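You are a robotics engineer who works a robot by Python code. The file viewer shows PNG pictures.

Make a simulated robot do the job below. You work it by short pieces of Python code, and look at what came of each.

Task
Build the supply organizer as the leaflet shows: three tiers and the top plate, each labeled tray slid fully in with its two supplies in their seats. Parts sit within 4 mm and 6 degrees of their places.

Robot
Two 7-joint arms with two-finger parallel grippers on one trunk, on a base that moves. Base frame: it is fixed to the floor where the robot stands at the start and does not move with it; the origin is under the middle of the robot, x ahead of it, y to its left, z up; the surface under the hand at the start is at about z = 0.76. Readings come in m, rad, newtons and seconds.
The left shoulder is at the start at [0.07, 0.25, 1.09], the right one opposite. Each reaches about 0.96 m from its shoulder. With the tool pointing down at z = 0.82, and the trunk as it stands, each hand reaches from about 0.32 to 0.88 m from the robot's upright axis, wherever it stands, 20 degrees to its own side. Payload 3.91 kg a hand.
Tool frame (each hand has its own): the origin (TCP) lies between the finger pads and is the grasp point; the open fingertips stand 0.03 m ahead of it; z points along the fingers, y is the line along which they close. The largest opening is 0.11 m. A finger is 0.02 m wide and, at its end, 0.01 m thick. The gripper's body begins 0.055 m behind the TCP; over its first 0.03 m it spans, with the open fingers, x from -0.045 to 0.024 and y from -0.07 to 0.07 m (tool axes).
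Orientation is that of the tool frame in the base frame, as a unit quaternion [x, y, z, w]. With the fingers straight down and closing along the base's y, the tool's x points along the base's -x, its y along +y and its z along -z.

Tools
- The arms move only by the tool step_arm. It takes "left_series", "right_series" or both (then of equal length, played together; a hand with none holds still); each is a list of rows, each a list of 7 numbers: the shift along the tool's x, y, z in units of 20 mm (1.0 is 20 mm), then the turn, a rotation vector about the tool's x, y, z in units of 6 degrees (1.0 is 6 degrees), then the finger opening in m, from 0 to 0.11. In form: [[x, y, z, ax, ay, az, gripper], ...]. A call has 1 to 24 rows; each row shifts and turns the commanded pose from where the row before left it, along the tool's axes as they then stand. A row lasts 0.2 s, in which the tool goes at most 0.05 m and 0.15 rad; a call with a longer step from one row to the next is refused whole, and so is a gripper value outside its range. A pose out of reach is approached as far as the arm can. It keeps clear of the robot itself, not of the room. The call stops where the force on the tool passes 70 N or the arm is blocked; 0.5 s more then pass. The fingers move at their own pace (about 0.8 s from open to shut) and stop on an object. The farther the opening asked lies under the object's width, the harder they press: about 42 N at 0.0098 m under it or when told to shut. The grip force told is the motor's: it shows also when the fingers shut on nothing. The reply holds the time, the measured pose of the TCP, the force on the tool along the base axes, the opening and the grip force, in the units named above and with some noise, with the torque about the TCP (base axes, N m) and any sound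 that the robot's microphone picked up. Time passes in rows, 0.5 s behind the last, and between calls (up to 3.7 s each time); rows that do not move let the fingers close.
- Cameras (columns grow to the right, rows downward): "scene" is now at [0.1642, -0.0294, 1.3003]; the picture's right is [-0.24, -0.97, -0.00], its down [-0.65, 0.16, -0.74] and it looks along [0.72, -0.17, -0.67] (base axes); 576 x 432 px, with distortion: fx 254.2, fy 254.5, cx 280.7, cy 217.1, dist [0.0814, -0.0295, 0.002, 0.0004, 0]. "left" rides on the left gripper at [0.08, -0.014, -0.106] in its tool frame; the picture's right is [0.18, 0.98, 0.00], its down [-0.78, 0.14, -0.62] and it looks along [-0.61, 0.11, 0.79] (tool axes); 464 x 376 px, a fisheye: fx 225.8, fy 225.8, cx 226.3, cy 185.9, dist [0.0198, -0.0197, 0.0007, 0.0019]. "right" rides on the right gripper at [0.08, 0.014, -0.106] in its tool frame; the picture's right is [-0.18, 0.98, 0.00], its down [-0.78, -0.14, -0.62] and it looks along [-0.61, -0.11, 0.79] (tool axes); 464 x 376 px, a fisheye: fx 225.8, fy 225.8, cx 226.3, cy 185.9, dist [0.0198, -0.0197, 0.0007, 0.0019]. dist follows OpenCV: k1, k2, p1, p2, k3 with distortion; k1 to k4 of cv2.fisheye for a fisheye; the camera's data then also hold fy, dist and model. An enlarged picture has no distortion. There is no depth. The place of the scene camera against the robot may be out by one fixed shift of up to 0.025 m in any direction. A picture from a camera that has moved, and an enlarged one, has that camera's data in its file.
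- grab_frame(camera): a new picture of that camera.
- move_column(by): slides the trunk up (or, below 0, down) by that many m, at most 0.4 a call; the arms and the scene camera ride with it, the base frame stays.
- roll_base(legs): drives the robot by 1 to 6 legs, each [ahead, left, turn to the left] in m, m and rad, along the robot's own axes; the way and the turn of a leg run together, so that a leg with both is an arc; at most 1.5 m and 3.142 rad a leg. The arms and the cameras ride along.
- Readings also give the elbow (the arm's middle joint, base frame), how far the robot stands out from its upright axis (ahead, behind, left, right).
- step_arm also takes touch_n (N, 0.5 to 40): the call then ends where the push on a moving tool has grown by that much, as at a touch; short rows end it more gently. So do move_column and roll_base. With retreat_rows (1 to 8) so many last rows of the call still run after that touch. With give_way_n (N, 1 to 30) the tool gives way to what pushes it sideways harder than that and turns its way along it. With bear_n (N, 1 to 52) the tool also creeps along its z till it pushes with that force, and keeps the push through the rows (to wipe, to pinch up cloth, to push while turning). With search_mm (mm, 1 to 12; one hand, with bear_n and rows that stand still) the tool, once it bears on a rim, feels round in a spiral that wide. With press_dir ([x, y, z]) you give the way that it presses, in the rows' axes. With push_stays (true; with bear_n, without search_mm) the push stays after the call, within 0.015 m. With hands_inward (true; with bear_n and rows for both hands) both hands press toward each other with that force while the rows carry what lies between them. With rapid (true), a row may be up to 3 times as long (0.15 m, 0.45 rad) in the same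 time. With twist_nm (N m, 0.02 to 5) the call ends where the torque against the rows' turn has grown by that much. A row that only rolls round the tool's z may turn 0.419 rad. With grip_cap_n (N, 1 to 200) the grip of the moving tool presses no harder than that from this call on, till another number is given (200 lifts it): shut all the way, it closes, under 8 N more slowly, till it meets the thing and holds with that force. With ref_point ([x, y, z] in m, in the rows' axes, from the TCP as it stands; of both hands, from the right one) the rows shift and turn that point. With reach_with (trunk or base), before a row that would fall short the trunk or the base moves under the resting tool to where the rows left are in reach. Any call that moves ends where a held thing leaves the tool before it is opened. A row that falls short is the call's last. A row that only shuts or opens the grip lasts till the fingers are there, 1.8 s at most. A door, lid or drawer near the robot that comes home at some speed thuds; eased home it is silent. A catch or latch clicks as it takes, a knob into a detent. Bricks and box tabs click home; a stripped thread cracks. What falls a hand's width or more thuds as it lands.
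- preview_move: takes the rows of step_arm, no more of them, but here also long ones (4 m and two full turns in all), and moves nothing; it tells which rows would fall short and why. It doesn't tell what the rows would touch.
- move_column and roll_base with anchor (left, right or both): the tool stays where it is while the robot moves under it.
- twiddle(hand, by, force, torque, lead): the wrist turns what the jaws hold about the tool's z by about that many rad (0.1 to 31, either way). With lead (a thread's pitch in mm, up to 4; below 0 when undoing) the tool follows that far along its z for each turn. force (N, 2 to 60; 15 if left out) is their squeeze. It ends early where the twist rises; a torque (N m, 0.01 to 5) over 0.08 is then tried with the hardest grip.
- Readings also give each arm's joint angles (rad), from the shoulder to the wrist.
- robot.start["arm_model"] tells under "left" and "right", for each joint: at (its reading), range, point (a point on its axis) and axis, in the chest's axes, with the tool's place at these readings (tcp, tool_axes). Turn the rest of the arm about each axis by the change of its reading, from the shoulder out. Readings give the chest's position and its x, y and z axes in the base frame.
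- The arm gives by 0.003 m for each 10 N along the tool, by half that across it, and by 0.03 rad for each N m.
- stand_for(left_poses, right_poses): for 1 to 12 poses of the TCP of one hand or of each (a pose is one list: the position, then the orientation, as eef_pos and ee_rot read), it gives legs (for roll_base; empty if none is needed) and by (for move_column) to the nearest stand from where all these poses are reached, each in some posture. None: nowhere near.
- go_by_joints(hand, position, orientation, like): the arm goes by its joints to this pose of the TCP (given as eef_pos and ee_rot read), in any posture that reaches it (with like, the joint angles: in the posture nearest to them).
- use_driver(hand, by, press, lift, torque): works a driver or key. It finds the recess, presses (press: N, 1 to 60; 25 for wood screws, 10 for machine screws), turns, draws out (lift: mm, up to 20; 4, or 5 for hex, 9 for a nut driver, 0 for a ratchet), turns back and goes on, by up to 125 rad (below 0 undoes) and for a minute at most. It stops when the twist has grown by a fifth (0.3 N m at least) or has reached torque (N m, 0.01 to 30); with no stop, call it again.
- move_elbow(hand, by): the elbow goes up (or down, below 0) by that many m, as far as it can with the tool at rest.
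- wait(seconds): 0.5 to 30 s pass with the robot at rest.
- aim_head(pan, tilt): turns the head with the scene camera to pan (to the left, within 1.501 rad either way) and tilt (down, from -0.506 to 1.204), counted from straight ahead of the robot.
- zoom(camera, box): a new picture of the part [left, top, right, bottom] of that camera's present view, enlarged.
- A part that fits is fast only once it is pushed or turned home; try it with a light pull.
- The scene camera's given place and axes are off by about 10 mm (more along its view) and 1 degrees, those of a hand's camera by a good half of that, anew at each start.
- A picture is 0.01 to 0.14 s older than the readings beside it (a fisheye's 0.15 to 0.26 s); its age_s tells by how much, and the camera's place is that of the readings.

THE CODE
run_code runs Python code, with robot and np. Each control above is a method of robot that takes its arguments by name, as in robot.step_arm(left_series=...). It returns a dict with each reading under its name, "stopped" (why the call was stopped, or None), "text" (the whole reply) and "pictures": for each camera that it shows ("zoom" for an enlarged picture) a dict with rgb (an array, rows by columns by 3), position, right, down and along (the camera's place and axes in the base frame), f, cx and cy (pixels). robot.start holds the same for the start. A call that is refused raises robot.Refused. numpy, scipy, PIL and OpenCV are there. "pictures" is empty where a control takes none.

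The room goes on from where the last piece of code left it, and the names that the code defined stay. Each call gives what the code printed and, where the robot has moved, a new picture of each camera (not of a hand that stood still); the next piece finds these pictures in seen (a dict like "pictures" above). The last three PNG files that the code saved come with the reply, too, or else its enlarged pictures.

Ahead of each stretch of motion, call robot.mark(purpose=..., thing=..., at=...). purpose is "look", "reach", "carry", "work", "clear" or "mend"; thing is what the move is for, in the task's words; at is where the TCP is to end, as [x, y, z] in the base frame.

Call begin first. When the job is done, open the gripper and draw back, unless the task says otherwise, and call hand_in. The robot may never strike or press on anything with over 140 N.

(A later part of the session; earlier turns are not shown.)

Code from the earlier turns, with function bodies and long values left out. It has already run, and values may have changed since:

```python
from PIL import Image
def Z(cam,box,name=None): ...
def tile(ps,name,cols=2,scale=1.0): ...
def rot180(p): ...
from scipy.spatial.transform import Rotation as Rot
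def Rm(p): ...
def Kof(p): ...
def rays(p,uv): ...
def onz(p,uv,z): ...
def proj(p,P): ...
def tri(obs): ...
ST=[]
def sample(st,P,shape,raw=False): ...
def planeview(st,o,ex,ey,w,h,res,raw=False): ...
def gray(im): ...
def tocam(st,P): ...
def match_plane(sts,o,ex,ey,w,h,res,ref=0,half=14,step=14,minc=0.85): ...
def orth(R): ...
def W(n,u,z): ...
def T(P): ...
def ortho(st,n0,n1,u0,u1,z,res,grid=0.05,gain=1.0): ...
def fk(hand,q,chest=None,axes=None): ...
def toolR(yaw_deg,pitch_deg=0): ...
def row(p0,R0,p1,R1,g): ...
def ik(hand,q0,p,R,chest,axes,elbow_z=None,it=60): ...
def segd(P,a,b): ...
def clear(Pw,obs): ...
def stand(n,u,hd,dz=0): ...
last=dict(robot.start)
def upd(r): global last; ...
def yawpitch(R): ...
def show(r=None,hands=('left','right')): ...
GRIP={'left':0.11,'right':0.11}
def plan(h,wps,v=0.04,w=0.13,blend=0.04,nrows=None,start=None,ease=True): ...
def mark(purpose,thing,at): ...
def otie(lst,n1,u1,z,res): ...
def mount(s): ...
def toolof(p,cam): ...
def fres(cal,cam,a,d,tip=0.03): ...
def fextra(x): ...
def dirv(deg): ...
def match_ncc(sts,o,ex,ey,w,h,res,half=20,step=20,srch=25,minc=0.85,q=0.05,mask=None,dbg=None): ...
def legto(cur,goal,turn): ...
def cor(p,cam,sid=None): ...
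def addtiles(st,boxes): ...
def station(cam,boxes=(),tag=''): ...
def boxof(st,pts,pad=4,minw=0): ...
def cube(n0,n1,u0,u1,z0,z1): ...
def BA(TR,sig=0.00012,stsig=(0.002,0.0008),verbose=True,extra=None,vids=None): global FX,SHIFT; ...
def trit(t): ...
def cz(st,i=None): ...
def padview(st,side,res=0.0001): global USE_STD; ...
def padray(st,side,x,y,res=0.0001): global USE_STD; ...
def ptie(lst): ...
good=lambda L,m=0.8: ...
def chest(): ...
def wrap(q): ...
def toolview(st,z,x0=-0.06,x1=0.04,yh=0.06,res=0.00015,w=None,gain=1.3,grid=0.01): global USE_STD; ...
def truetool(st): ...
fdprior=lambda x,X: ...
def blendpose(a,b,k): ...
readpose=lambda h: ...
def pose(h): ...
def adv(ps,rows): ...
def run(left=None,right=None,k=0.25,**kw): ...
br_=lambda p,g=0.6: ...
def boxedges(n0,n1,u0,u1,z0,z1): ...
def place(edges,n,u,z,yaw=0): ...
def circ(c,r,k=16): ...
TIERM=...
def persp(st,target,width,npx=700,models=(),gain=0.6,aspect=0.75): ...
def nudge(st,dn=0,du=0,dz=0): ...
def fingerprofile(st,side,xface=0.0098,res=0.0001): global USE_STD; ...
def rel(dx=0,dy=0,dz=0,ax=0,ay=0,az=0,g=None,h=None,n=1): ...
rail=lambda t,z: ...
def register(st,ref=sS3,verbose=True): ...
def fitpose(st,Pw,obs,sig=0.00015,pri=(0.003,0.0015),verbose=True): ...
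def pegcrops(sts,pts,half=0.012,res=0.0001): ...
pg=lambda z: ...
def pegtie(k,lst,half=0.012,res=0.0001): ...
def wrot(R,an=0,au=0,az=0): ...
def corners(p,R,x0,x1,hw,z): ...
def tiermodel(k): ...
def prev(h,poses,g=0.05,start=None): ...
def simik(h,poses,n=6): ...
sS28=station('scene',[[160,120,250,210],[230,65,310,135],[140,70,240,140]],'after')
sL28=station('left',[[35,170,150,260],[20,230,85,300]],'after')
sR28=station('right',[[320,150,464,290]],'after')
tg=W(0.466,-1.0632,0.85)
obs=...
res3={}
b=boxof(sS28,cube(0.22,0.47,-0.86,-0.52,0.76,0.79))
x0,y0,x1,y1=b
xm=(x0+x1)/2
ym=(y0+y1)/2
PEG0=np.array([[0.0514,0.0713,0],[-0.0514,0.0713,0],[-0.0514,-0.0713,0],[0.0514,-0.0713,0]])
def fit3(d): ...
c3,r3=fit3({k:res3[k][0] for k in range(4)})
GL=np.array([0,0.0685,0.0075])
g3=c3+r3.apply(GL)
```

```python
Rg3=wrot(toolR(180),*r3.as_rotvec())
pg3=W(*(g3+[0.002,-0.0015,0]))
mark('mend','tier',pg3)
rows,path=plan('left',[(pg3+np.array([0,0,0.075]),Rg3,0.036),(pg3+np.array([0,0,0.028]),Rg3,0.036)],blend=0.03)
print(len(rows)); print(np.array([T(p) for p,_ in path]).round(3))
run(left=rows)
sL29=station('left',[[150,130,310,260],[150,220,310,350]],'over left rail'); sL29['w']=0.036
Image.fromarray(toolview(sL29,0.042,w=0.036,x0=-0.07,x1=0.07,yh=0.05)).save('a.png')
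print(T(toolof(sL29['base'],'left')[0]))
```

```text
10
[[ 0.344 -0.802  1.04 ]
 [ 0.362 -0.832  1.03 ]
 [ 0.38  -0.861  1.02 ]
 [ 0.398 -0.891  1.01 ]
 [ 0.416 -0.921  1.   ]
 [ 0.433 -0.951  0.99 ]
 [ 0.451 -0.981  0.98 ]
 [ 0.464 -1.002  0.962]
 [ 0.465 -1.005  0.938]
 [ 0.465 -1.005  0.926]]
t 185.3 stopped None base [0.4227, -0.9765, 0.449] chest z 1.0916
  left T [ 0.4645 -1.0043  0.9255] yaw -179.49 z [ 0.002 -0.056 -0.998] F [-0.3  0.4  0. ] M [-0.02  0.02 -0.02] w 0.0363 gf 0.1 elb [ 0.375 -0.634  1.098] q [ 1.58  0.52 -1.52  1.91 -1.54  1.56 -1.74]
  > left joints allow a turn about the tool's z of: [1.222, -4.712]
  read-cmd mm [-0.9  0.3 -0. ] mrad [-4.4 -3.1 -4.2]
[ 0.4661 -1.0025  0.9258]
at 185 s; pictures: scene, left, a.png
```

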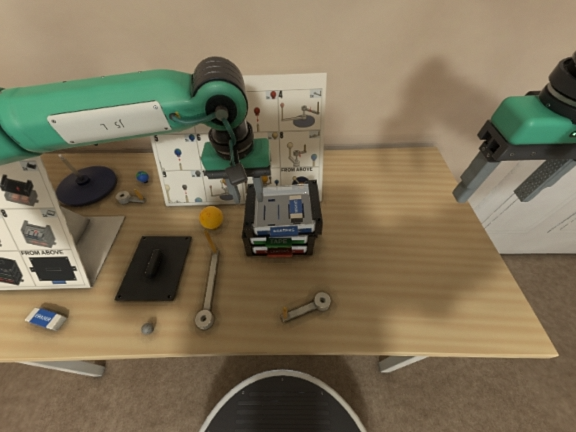

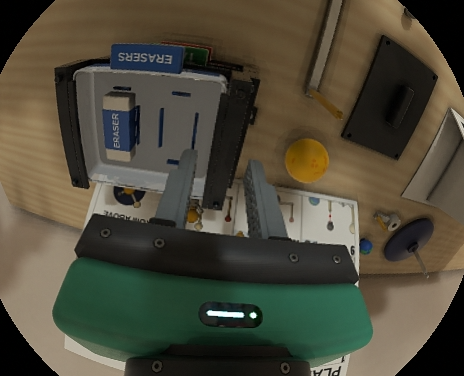

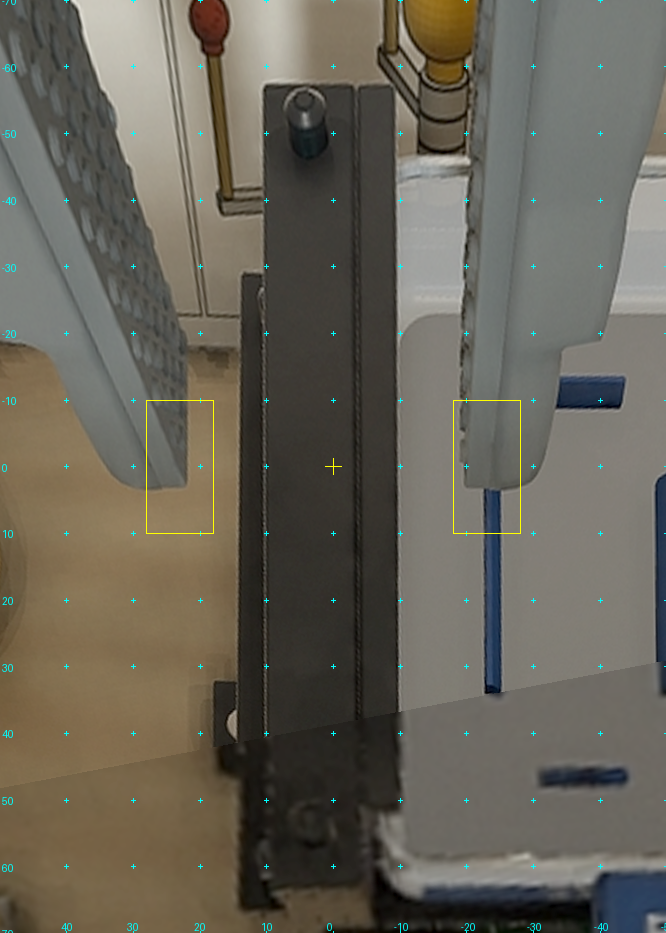

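```python
r=run(left=rel(dx=0.0018,dy=0.0005,dz=0.020,g=0.036,n=1)+rel(dz=0.008,g=0.030,n=1),touch_n=5)
if not r['stopped']:
    r=run(left=rel(g=0.0,n=1))
sL30=station('left',[[150,130,310,260],[150,220,310,350],[200,40,300,150],[40,40,160,200]],'rail grasped'); sL30['w']=0.019
sS30=station('scene',[[160,120,250,210],[230,65,310,135],[140,70,240,140],[228,165,285,225],[275,165,335,225],[228,210,285,265],[275,210,335,265]],'rail grasped')
try: register(sS30)
except Exception as e: print(e)
sR30=station('right',[[320,150,464,290],[326,83,397,147],[385,83,456,147],[326,135,397,199],[385,135,456,199]],'rail grasped'); sR30['w']=0.07
register(sR30)
PTS=[tuple(c3+r3.apply(p)) for p in PEG0]+[(0.4153,-0.9921,0.8487),(0.5181,-0.9921,0.8487)]
tile(pegcrops([sS30,sL30,sR30],PTS),'a.png',6,1.35)
Image.fromarray(persp(sS30,tg,0.26,1100,gain=0.7)).save('b.png')
```

```text
t 186.8 stopped None base [0.4227, -0.9765, 0.449] chest z 1.0916
  left T [ 0.464 -1.007  0.898] yaw -179.35 z [ 0.002 -0.054 -0.999] F [ 0.2 -0.4 -0.2] M [ 0.04 -0.02  0.  ] w 0.0305 gf 0.1 elb [ 0.376 -0.633  1.084] q [ 1.54  0.52 -1.55  1.92 -1.59  1.53 -1.73]
  > left joints allow a turn about the tool's z of: [1.222, -4.712]
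  read-cmd mm [ 0.6 -1.5  0.5] mrad [-1.4 -2.7 -0.8]
t 187.4 stopped None base [0.4227, -0.9765, 0.449] chest z 1.0916
  left T [ 0.4639 -1.007   0.8982] yaw -179.35 z [ 0.002 -0.054 -0.999] F [-0.5  0.5  0.6] M [ 0.02  0.04 -0.01] w 0.0189 gf 42.1 elb [ 0.378 -0.631  1.084] q [ 1.54  0.52 -1.55  1.92 -1.58  1.53 -1.73]
  > left joints allow a turn about the tool's z of: [1.222, -4.712]
  read-cmd mm [ 0.4 -1.1  0.5] mrad [-1.1 -2.  -0.6]
station 96 sift 198 ncc 80
st 96 n 80 corr [-0.8 -0.3 -0.4  0.4 -0.3 -0. ] med mrad 0.07863350450762929
station 97 sift 232 ncc 152
st 97 n 152 corr [-1.9 -0.8 -3.4 -3.1  3.   0.6] med mrad 0.15753200277857315
at 187 s; pictures: scene, left, a.png, b.png
```

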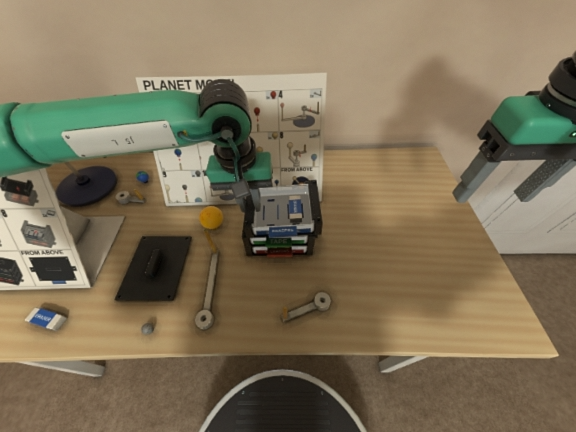

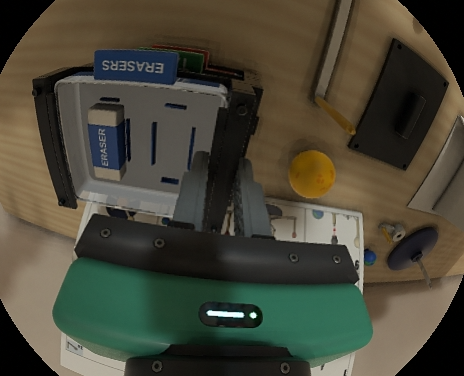

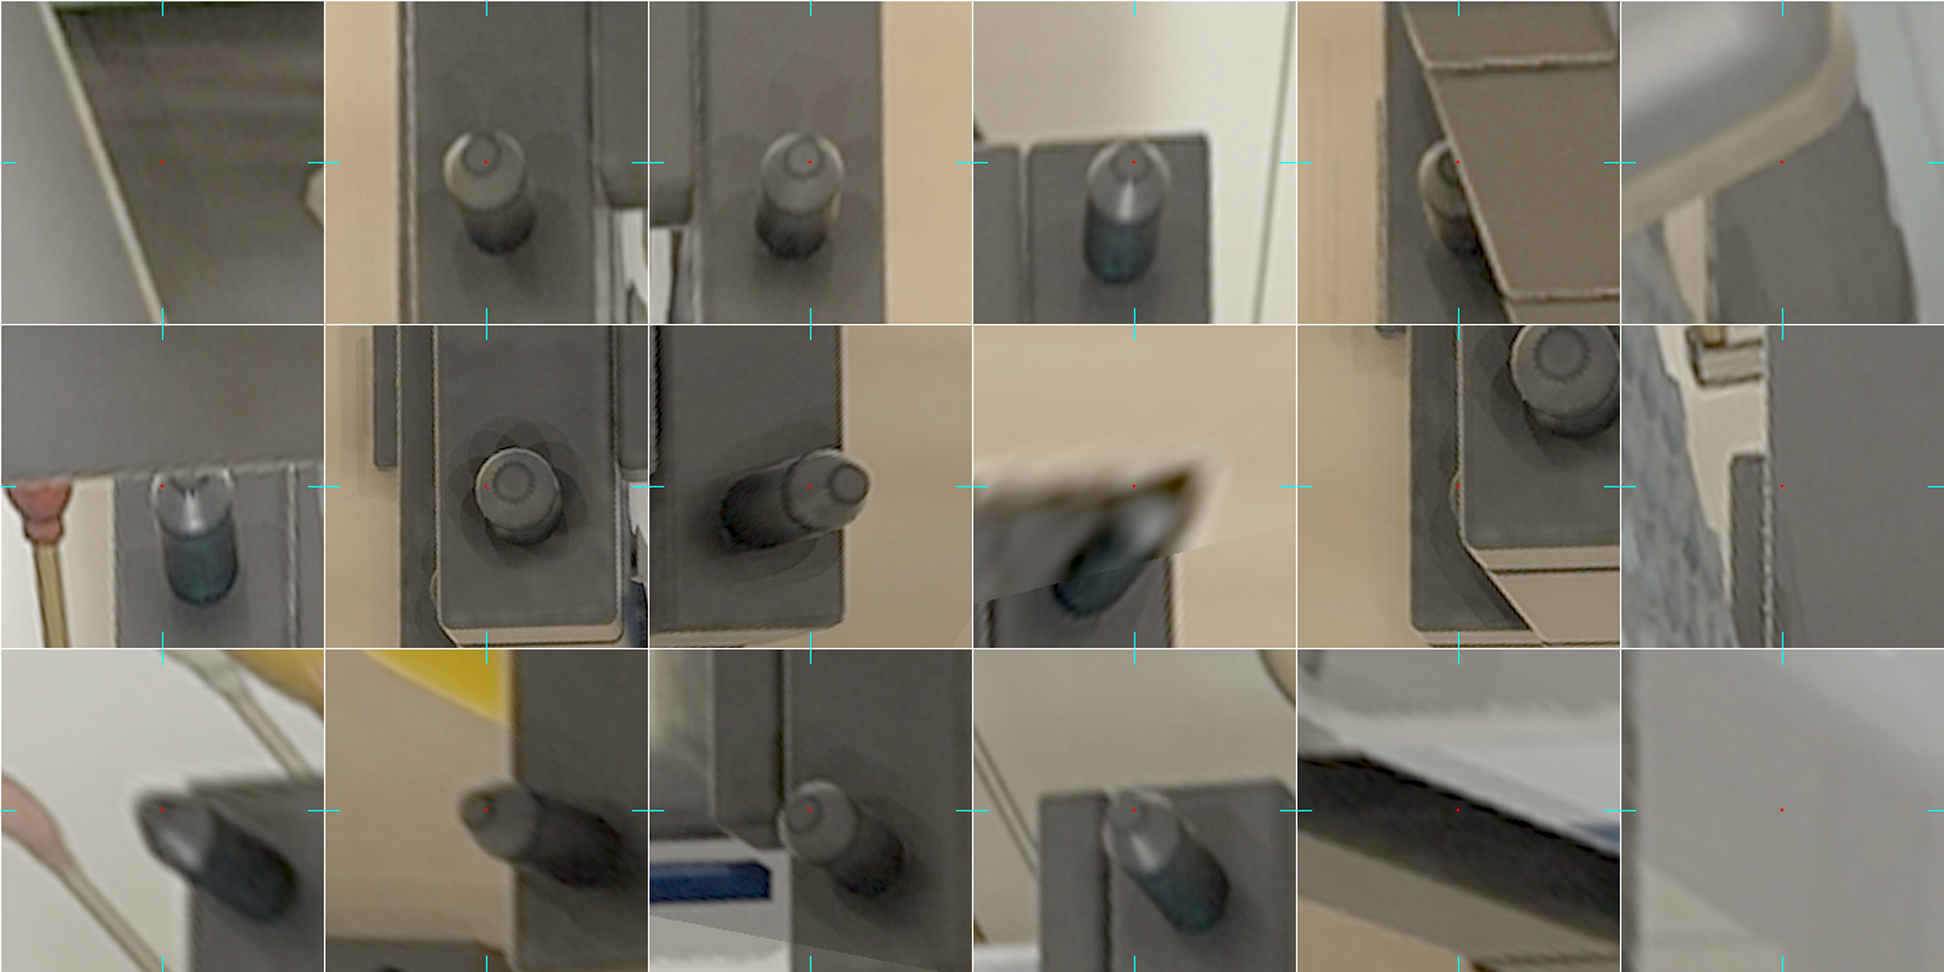

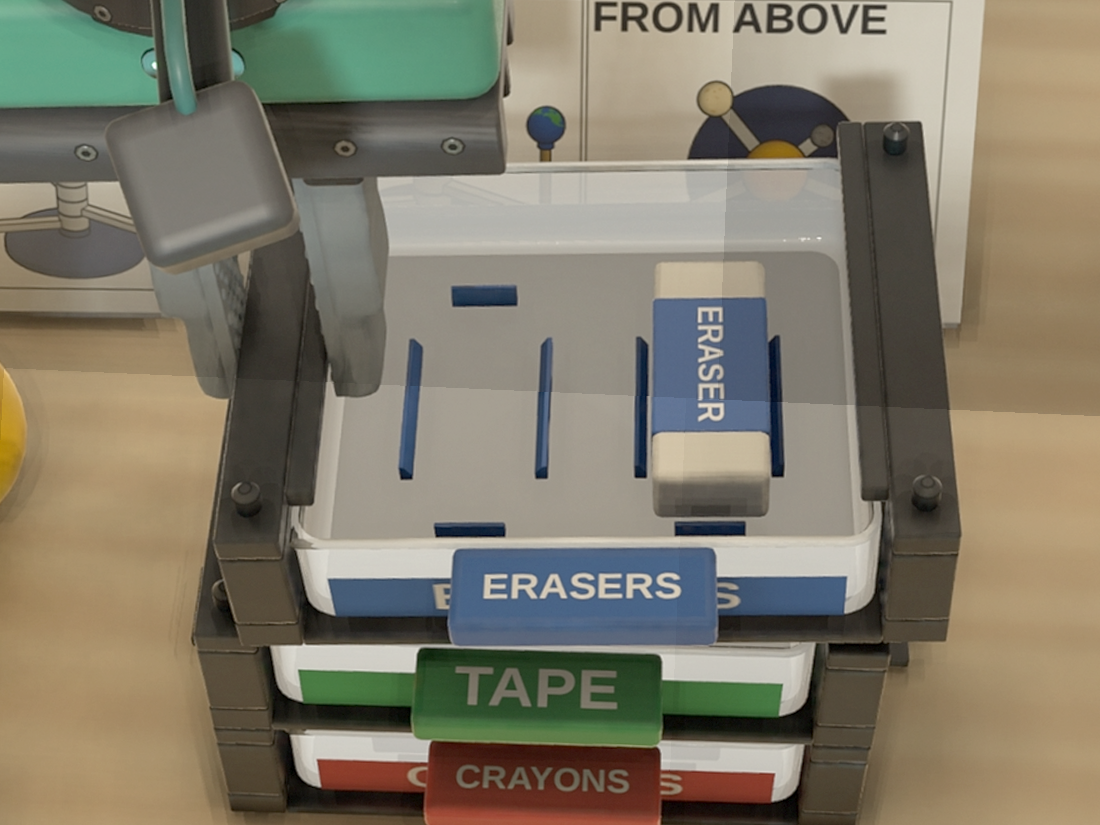

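```python
HOME3=np.array([0.4667,-1.0635,0.8897])
def carry_to(h,c,r,cT,rT=Rot.identity()):
    p,R=pose(h); d=rT*r.inv()
    return W(*(cT+d.apply(T(p)-c))), wrot(R,*d.as_rotvec())
p0,R0=pose('left')
pH,RH=carry_to('left',c3,r3,HOME3+[0,0,0.012])
print(T(p0),T(pH))
mark('mend','tier',pH-np.array([0,0,0.012]))
rows,path=plan('left',[(p0+np.array([0,0,0.0115]),R0,0.0),(pH,RH,0.0)],v=0.006,w=0.02,blend=0.002)
print(len(rows)); print(np.array([T(p) for p,_ in path]).round(4))
run(left=rows)
def look3(tag):
    sS=station('scene',[[160,120,250,210],[230,65,310,135],[140,70,240,140],[228,160,285,225],[275,160,335,225],[228,210,285,265],[275,210,335,265]],tag)
    register(sS)
    sR=station('right',[[320,150,464,290],[326,78,397,147],[385,78,456,147],[326,135,397,199],[385,135,456,199]],tag); sR['w']=0.07
    register(sR)
    return sS,sR
sS31,sR31=look3('tier 3 hover')
sL31=station('left',[[150,130,310,260],[200,40,300,150],[20,40,120,220]],'tier 3 hover'); sL31['w']=0.019
PTS=[tuple(HOME3+[0,0,0.012]+p) for p in PEG0]+[(0.4153,-0.9921,0.8487),(0.4153,-1.1348,0.8487)]
tile(pegcrops([sS31,sL31,sR31],PTS),'a.png',6,1.35)
Image.fromarray(persp(sS31,tg,0.26,1100,gain=0.7)).save('b.png')
Image.fromarray(persp(sR31,tg,0.26,1100,gain=0.6)).save('c.png')
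```

```text
[ 0.4636 -1.0061  0.8978] [ 0.4668 -0.9981  0.9093]
7
[[ 0.4636 -1.0061  0.9005]
 [ 0.4636 -1.0061  0.9053]
 [ 0.4638 -1.0057  0.9088]
 [ 0.4648 -1.0032  0.9093]
 [ 0.4658 -1.0008  0.9093]
 [ 0.4665 -0.9989  0.9093]
 [ 0.4668 -0.9981  0.9093]]
t 189.1 stopped None base [0.4227, -0.9765, 0.449] chest z 1.0951
  left T [ 0.468  -0.9985  0.9095] yaw -179.71 z [-0.004 -0.007 -1.   ] F [-0.3 -0.3 -2.4] M [ 0.14 -0.01 -0.01] w 0.0189 gf 41.8 elb [ 0.382 -0.635  1.097] q [ 1.58  0.51 -1.56  1.9  -1.56  1.58 -1.74]
  > left joints allow a turn about the tool's z of: [1.222, -4.712]
  read-cmd mm [ 1.2 -0.4  0.2] mrad [-5.6  5.6  6.5]
station 98 sift 171 ncc 78
st 98 n 78 corr [-0.9 -0.5 -0.4  0.3 -0.1 -0.2] med mrad 0.09126986010793108
station 99 sift 230 ncc 138
st 99 n 138 corr [-2.  -0.6 -3.3 -2.8  3.2  0.4] med mrad 0.15593780934746934
at 189 s; pictures: scene, left, a.png, b.png, c.png
```

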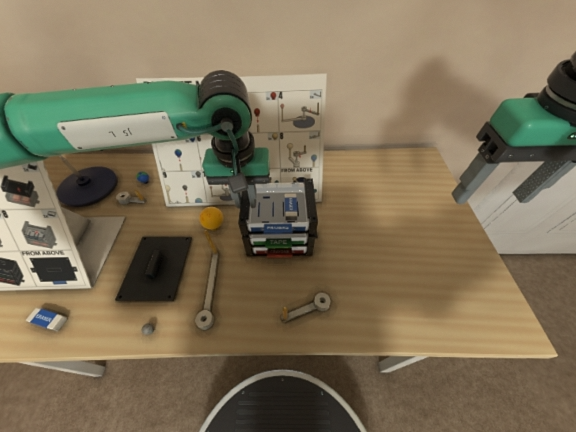

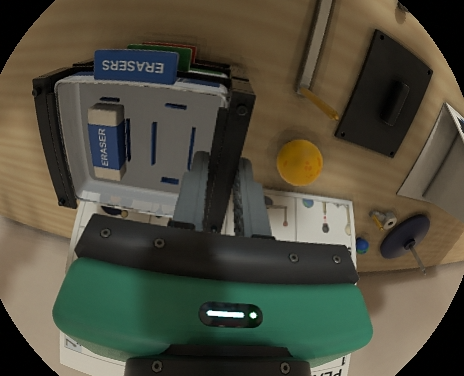

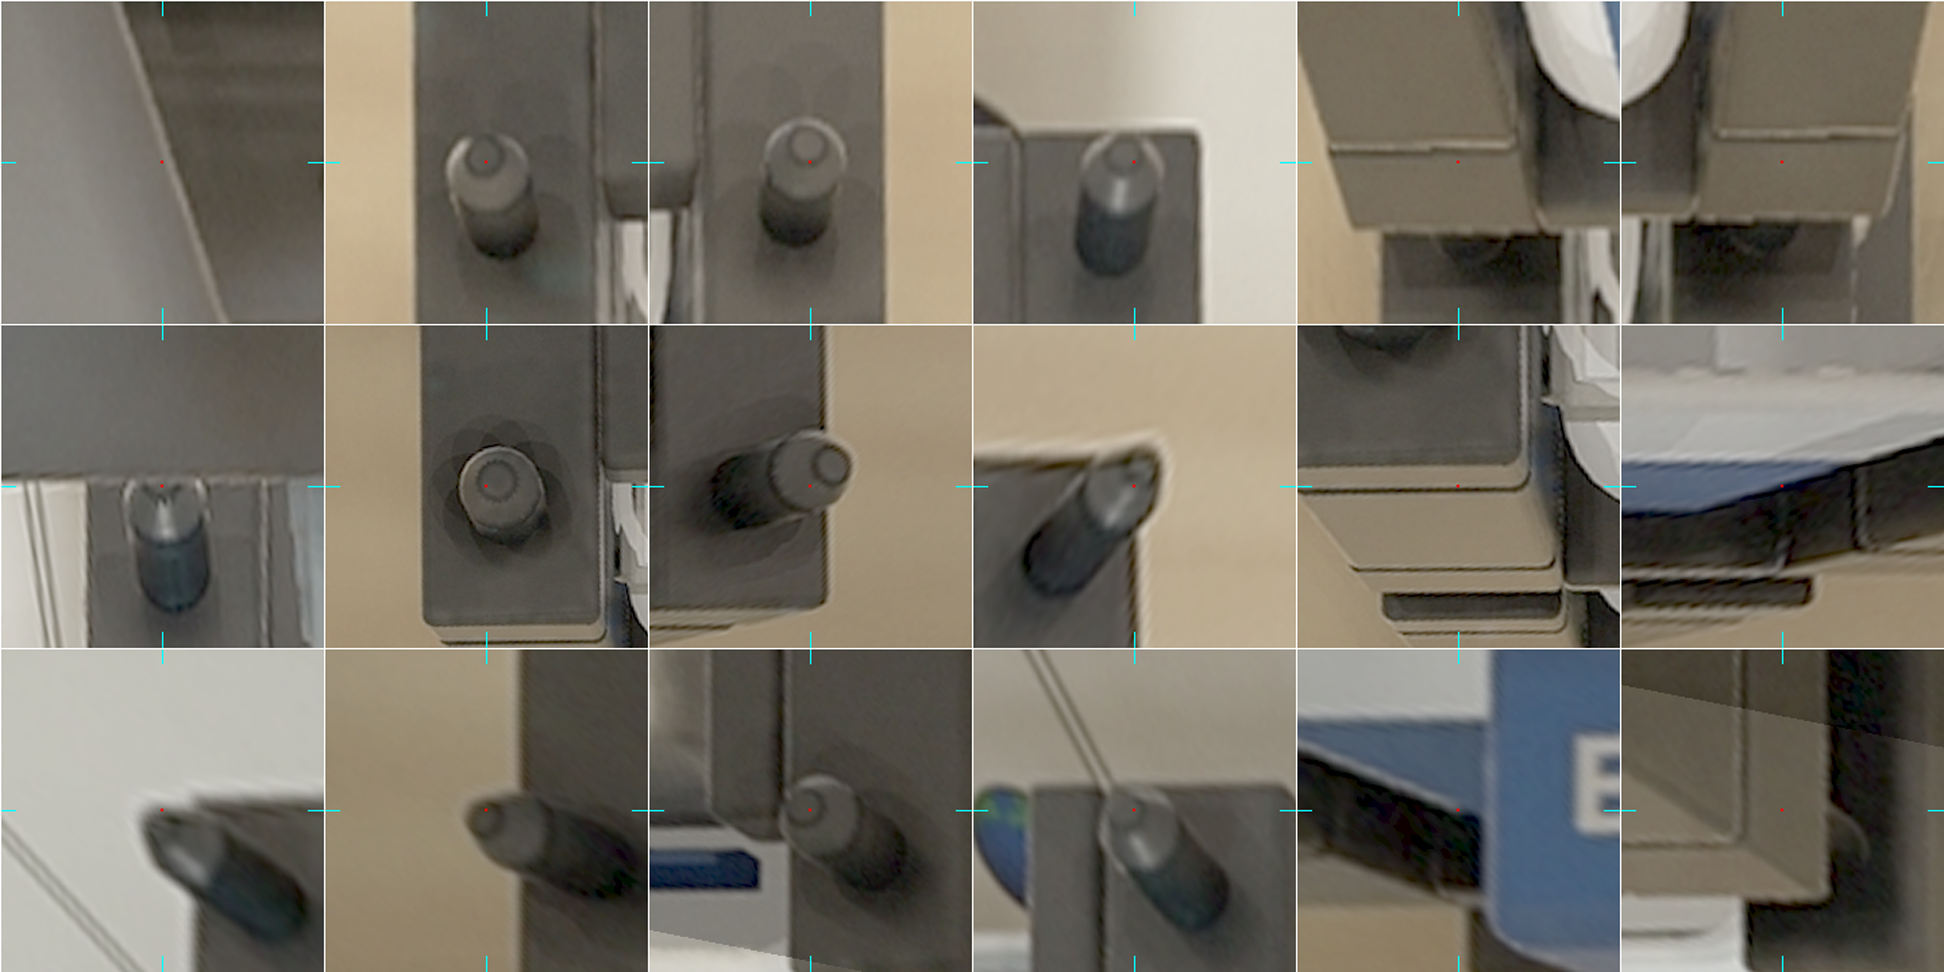

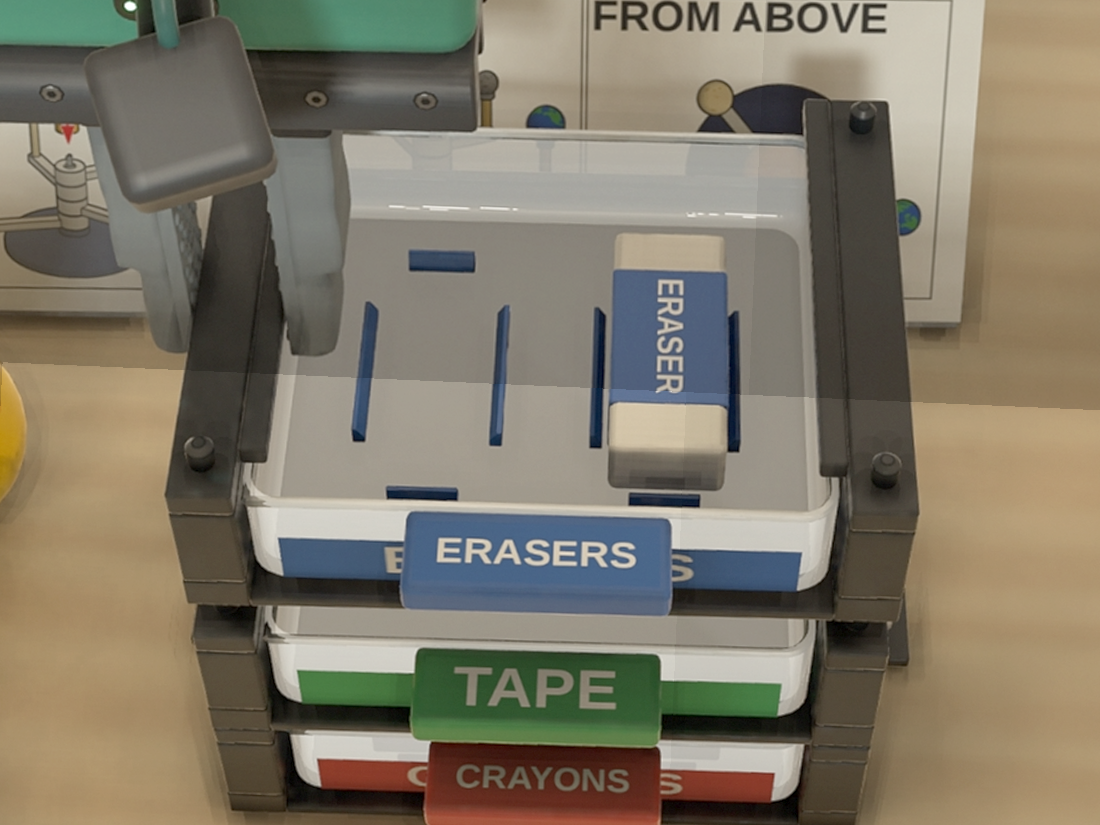

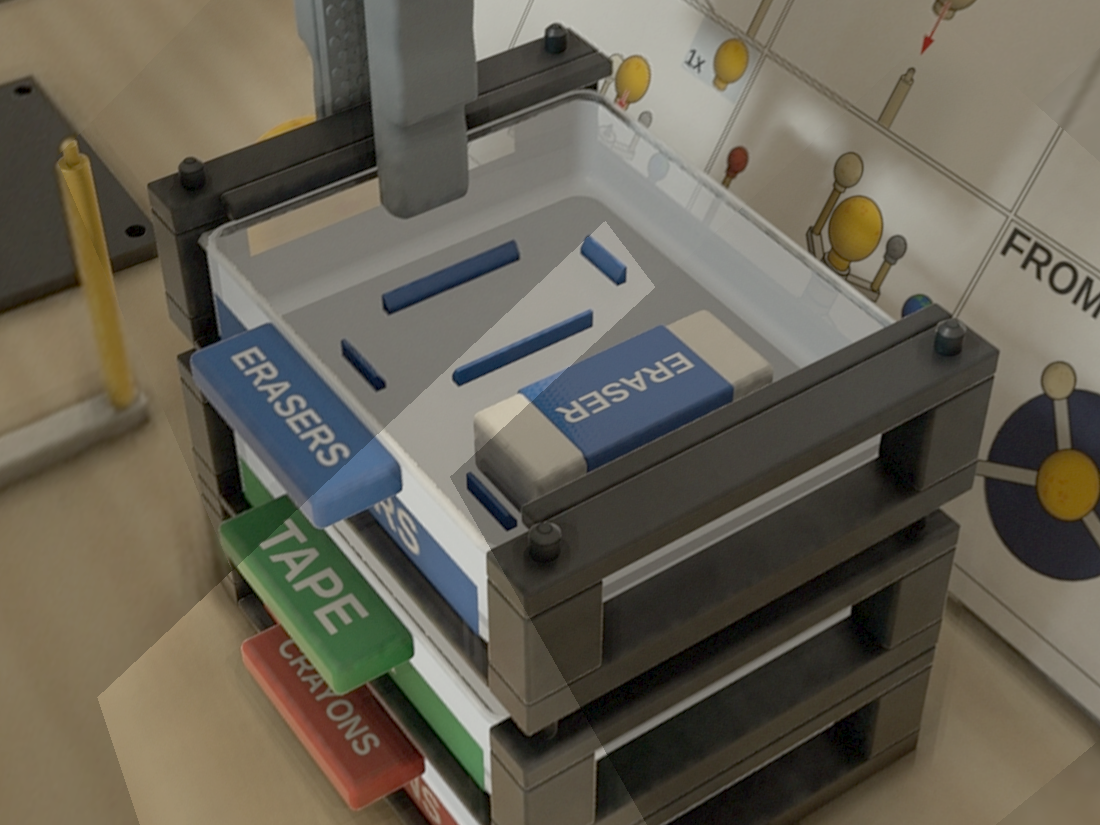

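```python
p0,R0=pose('left')
rows,path=plan('left',[(p0+W(-0.0002,-0.0002,-0.0135),R0,0.0)],nrows=3,ease=False)
r=run(left=rows,touch_n=6)
sS32,sR32=look3('tier 3 reseated')
PTS=[tuple(HOME3+p) for p in PEG0]
tile(pegcrops([sS32,sR32],PTS),'a.png',4,1.35)
Image.fromarray(persp(sR32,tg,0.26,1100,gain=0.6)).save('c.png')
```

```text
t 190.0 stopped None base [0.4227, -0.9765, 0.449] chest z 1.0952
  left T [ 0.467  -0.998   0.8976] yaw -179.74 z [-0.001 -0.004 -1.   ] F [-0.4  1.1 -0.4] M [ 0.21 -0.08 -0.03] w 0.0189 gf 41.7 elb [ 0.379 -0.636  1.089] q [ 1.56  0.51 -1.57  1.9  -1.58  1.56 -1.74]
  > left joints allow a turn about the tool's z of: [1.222, -4.712]
  read-cmd mm [0.  0.4 1.7] mrad [-0.7  1.4  4.4]
station 101 sift 211 ncc 90
st 101 n 90 corr [-0.7 -0.4 -0.4  0.3 -0.2 -0.1] med mrad 0.08093803566397298
station 102 sift 231 ncc 145
st 102 n 145 corr [-1.9 -1.1 -3.6 -3.3  3.   0.6] med mrad 0.1568952914849758
at 190 s; pictures: scene, left, a.png, c.png
```

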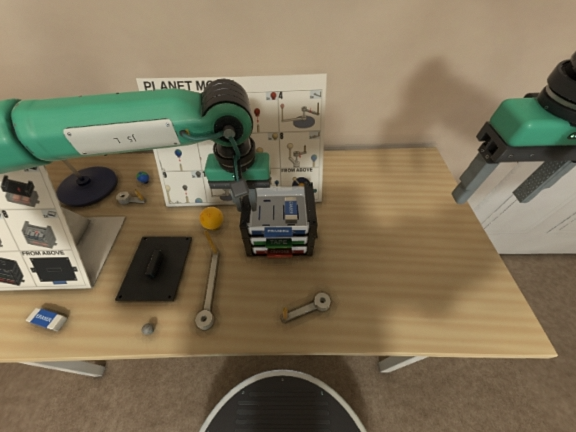

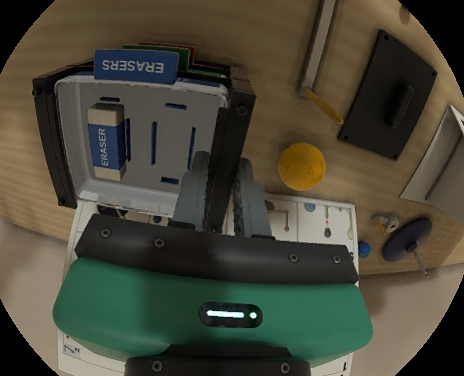

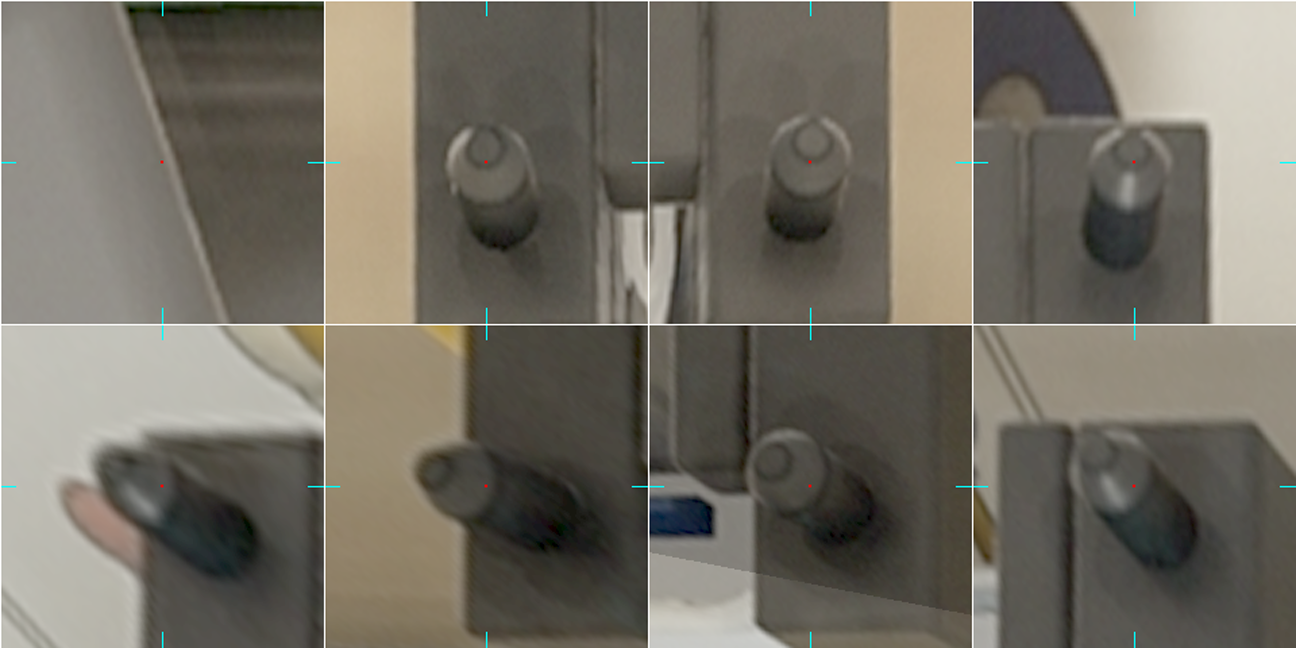

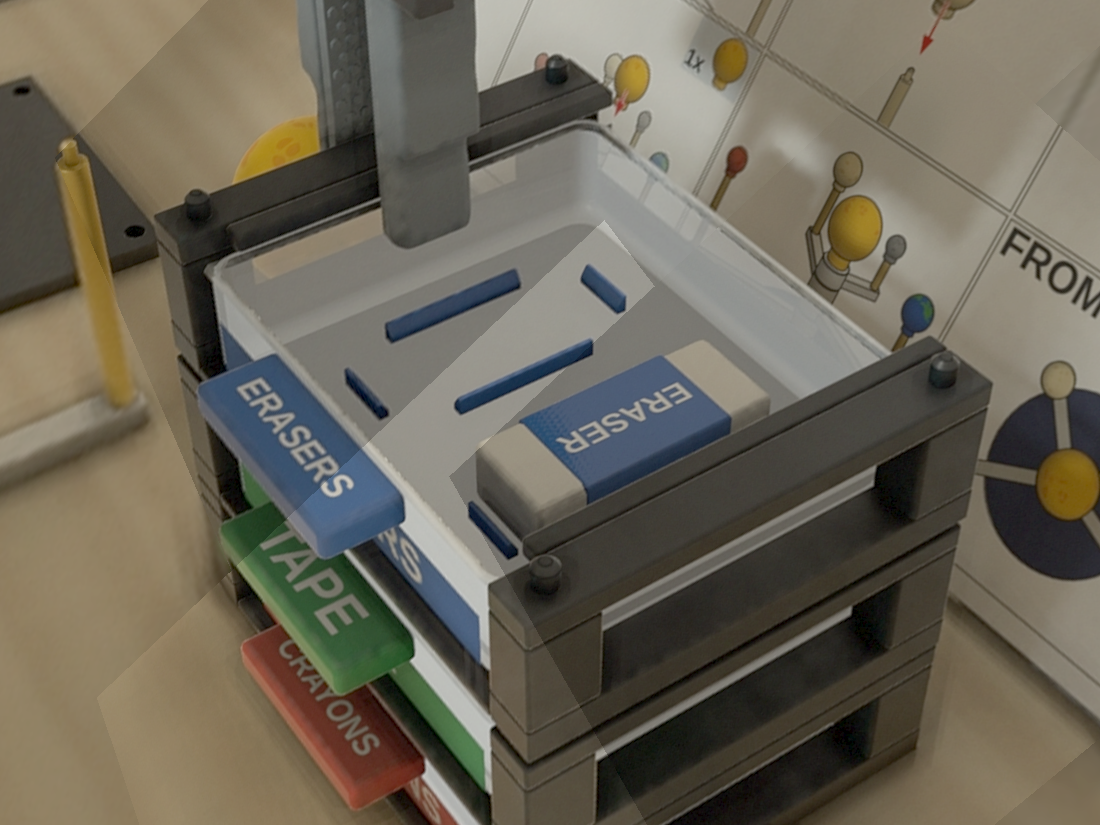

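```python
p0,R0=pose('left')
rows,path=plan('left',[(p0+W(0,0,-0.003),R0,0.0)],nrows=2,ease=False)
r=run(left=rows,touch_n=8)
sS33,sR33=look3('tier 3 reseated')
tile(pegcrops([sS33,sR33],PTS),'a.png',4,1.35)
Image.fromarray(persp(sR33,tg,0.26,1100,gain=0.6)).save('c.png')
```

```text
t 191.1 stopped stopped in row 2 (left hand): the force on the tool changed by as much as was asked; the commanded pose now lies on the row's line, as far along as the tool got base [0.4227, -0.9765, 0.449] chest z 1.095
  left T [ 0.4668 -0.9978  0.8975] yaw -179.74 z [-0.001 -0.004 -1.   ] F [ 1.2  0.1 -1.7] M [ 0.16 -0.11 -0.05] w 0.0189 gf 42.5 elb [ 0.379 -0.636  1.089] q [ 1.56  0.51 -1.57  1.9  -1.58  1.56 -1.74]
  > left joints allow a turn about the tool's z of: [1.222, -4.712]
  > stopped in row 2 (left hand): the force on the tool changed by as much as was asked; the commanded pose now lies on the row's line, as far along as the tool got
  read-cmd mm [-0.1  0.5  4.2] mrad [-0.6  1.   3.3]
station 103 sift 206 ncc 91
st 103 n 91 corr [-0.7 -0.5 -0.4  0.4 -0.2 -0.2] med mrad 0.09526909139272023
station 104 sift 255 ncc 143
st 104 n 143 corr [-1.9 -0.4 -3.5 -2.7  3.1  0.2] med mrad 0.17016102279971823
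at 191 s; pictures: scene, a.png, c.png
```

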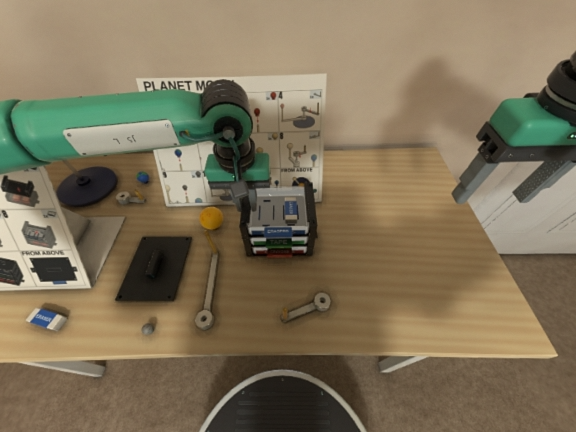

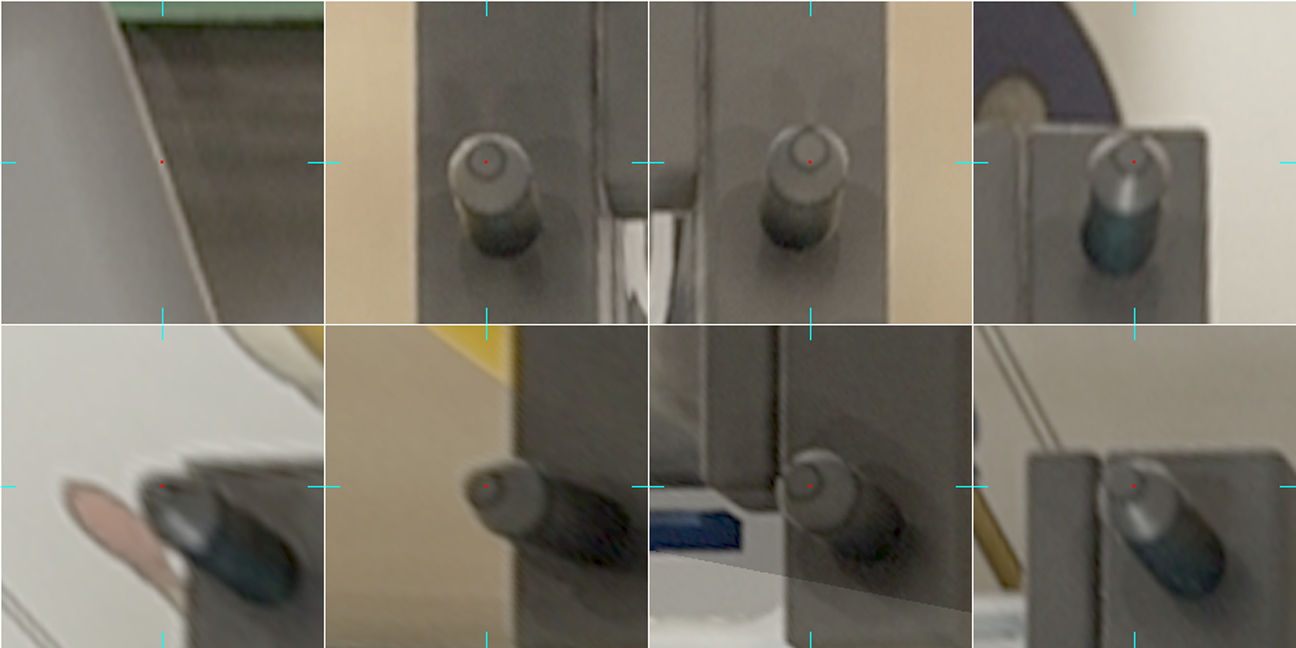

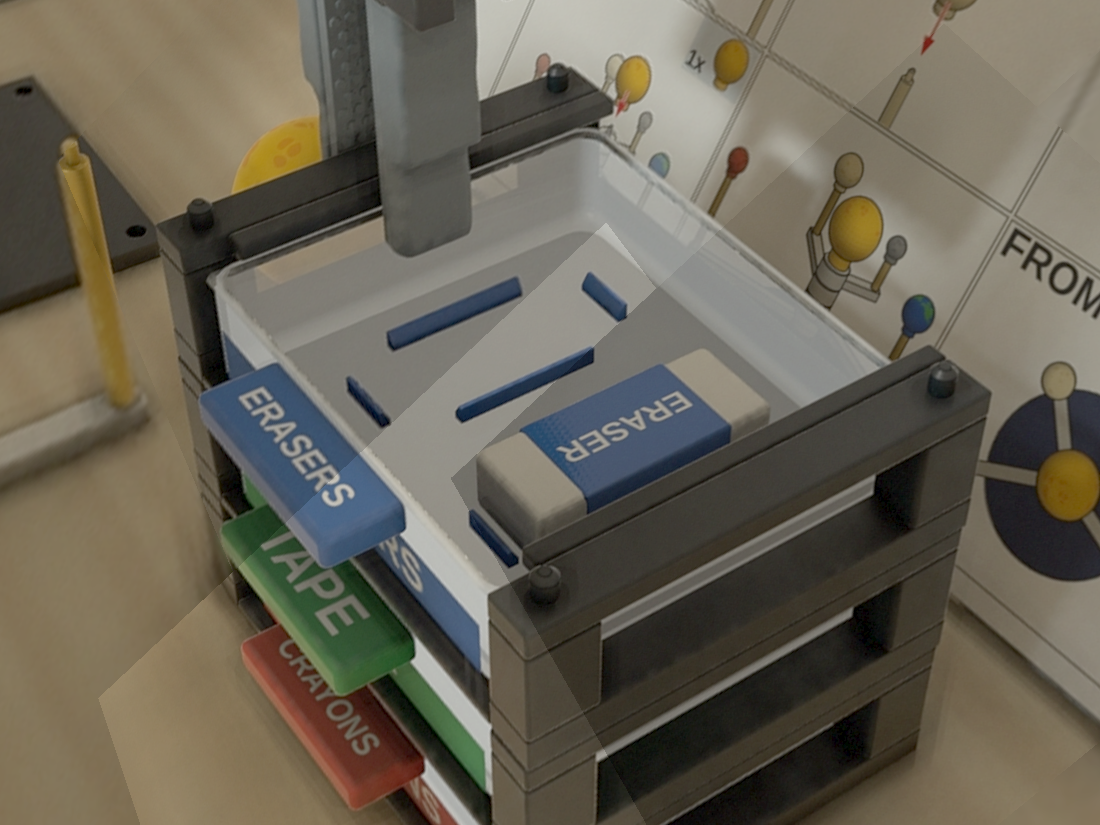

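```python
sL33=station('left',[],'check'); print(T(toolof(sL33['base'],'left')[0]).round(4))
p0,R0=pose('left')
mark('clear','tier',p0+np.array([0,0,0.05]))
rows=rel(g=0.034,n=1)
r=run(left=rows)
p0,R0=pose('left')
rows,path=plan('left',[(p0+np.array([0,0,0.045]),R0,0.036)],nrows=2,ease=False)
pE=W(0.273,-0.607,0.7605+0.009+0.03); RE=toolR(-196)
st=path[-1]; GRIP['left']=0.036
rows2,path2=plan('left',[(st[0]+np.array([0,0,0.03]),R0,0.04),(W(0.34,-0.83,0.965),toolR(-187),0.065),(pE+np.array([0,0,0.10]),RE,0.085),(pE+np.array([0,0,0.035]),RE,0.085)],start=st,blend=0.05)
print(len(rows2)); print(np.array([T(p) for p,_ in path+path2]).round(3))
print(prev('left',[(pE,RE),(W(0.4685,-1.04,0.95),toolR(-90)),(W(0.4685,-1.04,0.888),toolR(-90))]))
```

```text
[ 0.4666 -0.9974  0.8963]
t 191.7 stopped None base [0.4227, -0.9765, 0.449] chest z 1.0951
  left T [ 0.4664 -0.9989  0.898 ] yaw -179.74 z [-0.    -0.002 -1.   ] F [ 0.1 -0.4  0.3] M [ 0.05 -0.04  0.01] w 0.0342 gf 0.0 elb [ 0.379 -0.639  1.092] q [ 1.56  0.51 -1.57  1.9  -1.58  1.56 -1.74]
  > left joints allow a turn about the tool's z of: [1.222, -4.712]
  read-cmd mm [-0.4 -1.   0.5] mrad [ 1.9 -0.4  0. ]
16
[[ 0.467 -0.998  0.92 ]
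 [ 0.467 -0.998  0.943]
 [ 0.466 -0.998  0.96 ]
 [ 0.454 -0.981  0.97 ]
 [ 0.427 -0.946  0.97 ]
 [ 0.405 -0.916  0.969]
 [ 0.382 -0.886  0.968]
 [ 0.36  -0.856  0.966]
 [ 0.342 -0.825  0.961]
 [ 0.329 -0.792  0.954]
 [ 0.318 -0.757  0.944]
 [ 0.308 -0.723  0.934]
 [ 0.297 -0.688  0.923]
 [ 0.287 -0.654  0.913]
 [ 0.277 -0.621  0.897]
 [ 0.273 -0.608  0.874]
 [ 0.273 -0.607  0.848]
 [ 0.273 -0.607  0.834]]
every row is in reach
at 192 s; pictures: scene, left
```

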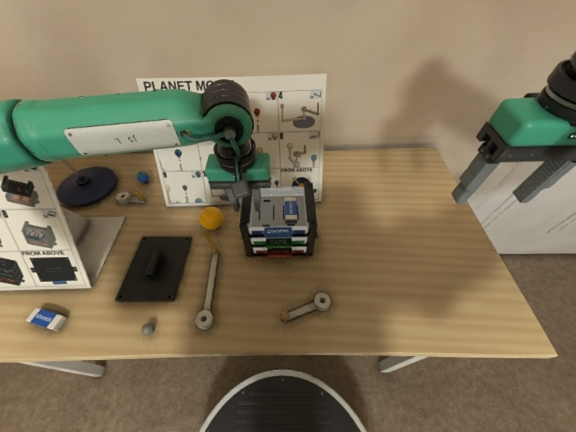

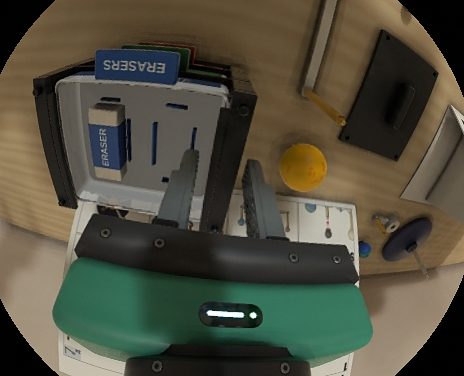

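```python
GRIP['left']=0.034
p0,R0=pose('left')
rows,path=plan('left',[(p0+np.array([0,0,0.05]),R0,0.034)],nrows=2,ease=False)
r=run(left=rows)
mark('reach','eraser',pE)
rows2,path2=plan('left',[(pose('left')[0]+np.array([0,0,0.02]),R0,0.04),(W(0.34,-0.83,0.965),toolR(-187),0.065),(pE+np.array([0,0,0.10]),RE,0.085),(pE+np.array([0,0,0.035]),RE,0.085)],blend=0.05)
r=run(left=rows2)
sL34=station('left',[[130,110,330,280]],'over eraser 1'); sL34['w']=0.085
zt=T(toolof(sL34['base'],'left')[0]); print(zt)
Image.fromarray(toolview(sL34,zt[2]-0.7795,w=0.085,x0=-0.04,x1=0.04,yh=0.06,res=0.0001)).save('a.png')
sS34,sR34=look3('tier 3 free')
PTS=[tuple(HOME3+p) for p in PEG0]
tile(pegcrops([sS34,sR34],PTS),'b.png',4,1.35)
Image.fromarray(ortho(sS34,0.37,0.54,-1.16,-0.97,0.8545,0.00015,0.02,1.3)).save('c.png')
```

```text
t 192.6 stopped None base [0.4227, -0.9765, 0.449] chest z 1.0951
  left T [ 0.4666 -0.9984  0.9467] yaw -179.74 z [-0.001 -0.004 -1.   ] F [-0.4  0.2  0.5] M [-0.02  0.03  0.  ] w 0.0342 gf 0.0 elb [ 0.38  -0.635  1.116] q [ 1.62  0.51 -1.52  1.89 -1.5   1.63 -1.74]
  > left joints allow a turn about the tool's z of: [1.222, -4.712]
  read-cmd mm [-0.2 -0.3 -0.9] mrad [-0.5  0.1 -0. ]
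t 196.9 stopped None base [0.4227, -0.9765, 0.449] chest z 1.0893
  left T [ 0.2727 -0.6072  0.834 ] yaw 163.56 z [-0.001 -0.002 -1.   ] F [-0.   0.2  0. ] M [ 0.   -0.02  0.01] w 0.0852 gf 0.0 elb [-0.036 -0.417  1.101] q [ 1.37  1.77 -1.61  2.36 -1.71  1.37 -2.82]
  > left joints allow a turn about the tool's z of: [0.175, -5.76]
  read-cmd mm [-0.3 -0.2 -0.5] mrad [-1.9  0.7 -7.8]
[ 0.2745 -0.6054  0.8345]
station 107 sift 426 ncc 209
st 107 n 209 corr [-0.5 -0.8 -0.4  0.2 -0.4 -0.3] med mrad 0.07150974390689978
station 108 sift 266 ncc 163
st 108 n 163 corr [-3.  -1.1 -2.5 -2.4  2.6  2. ] med mrad 0.15193027193309092
at 197 s; pictures: scene, left, a.png, b.png, c.png
```

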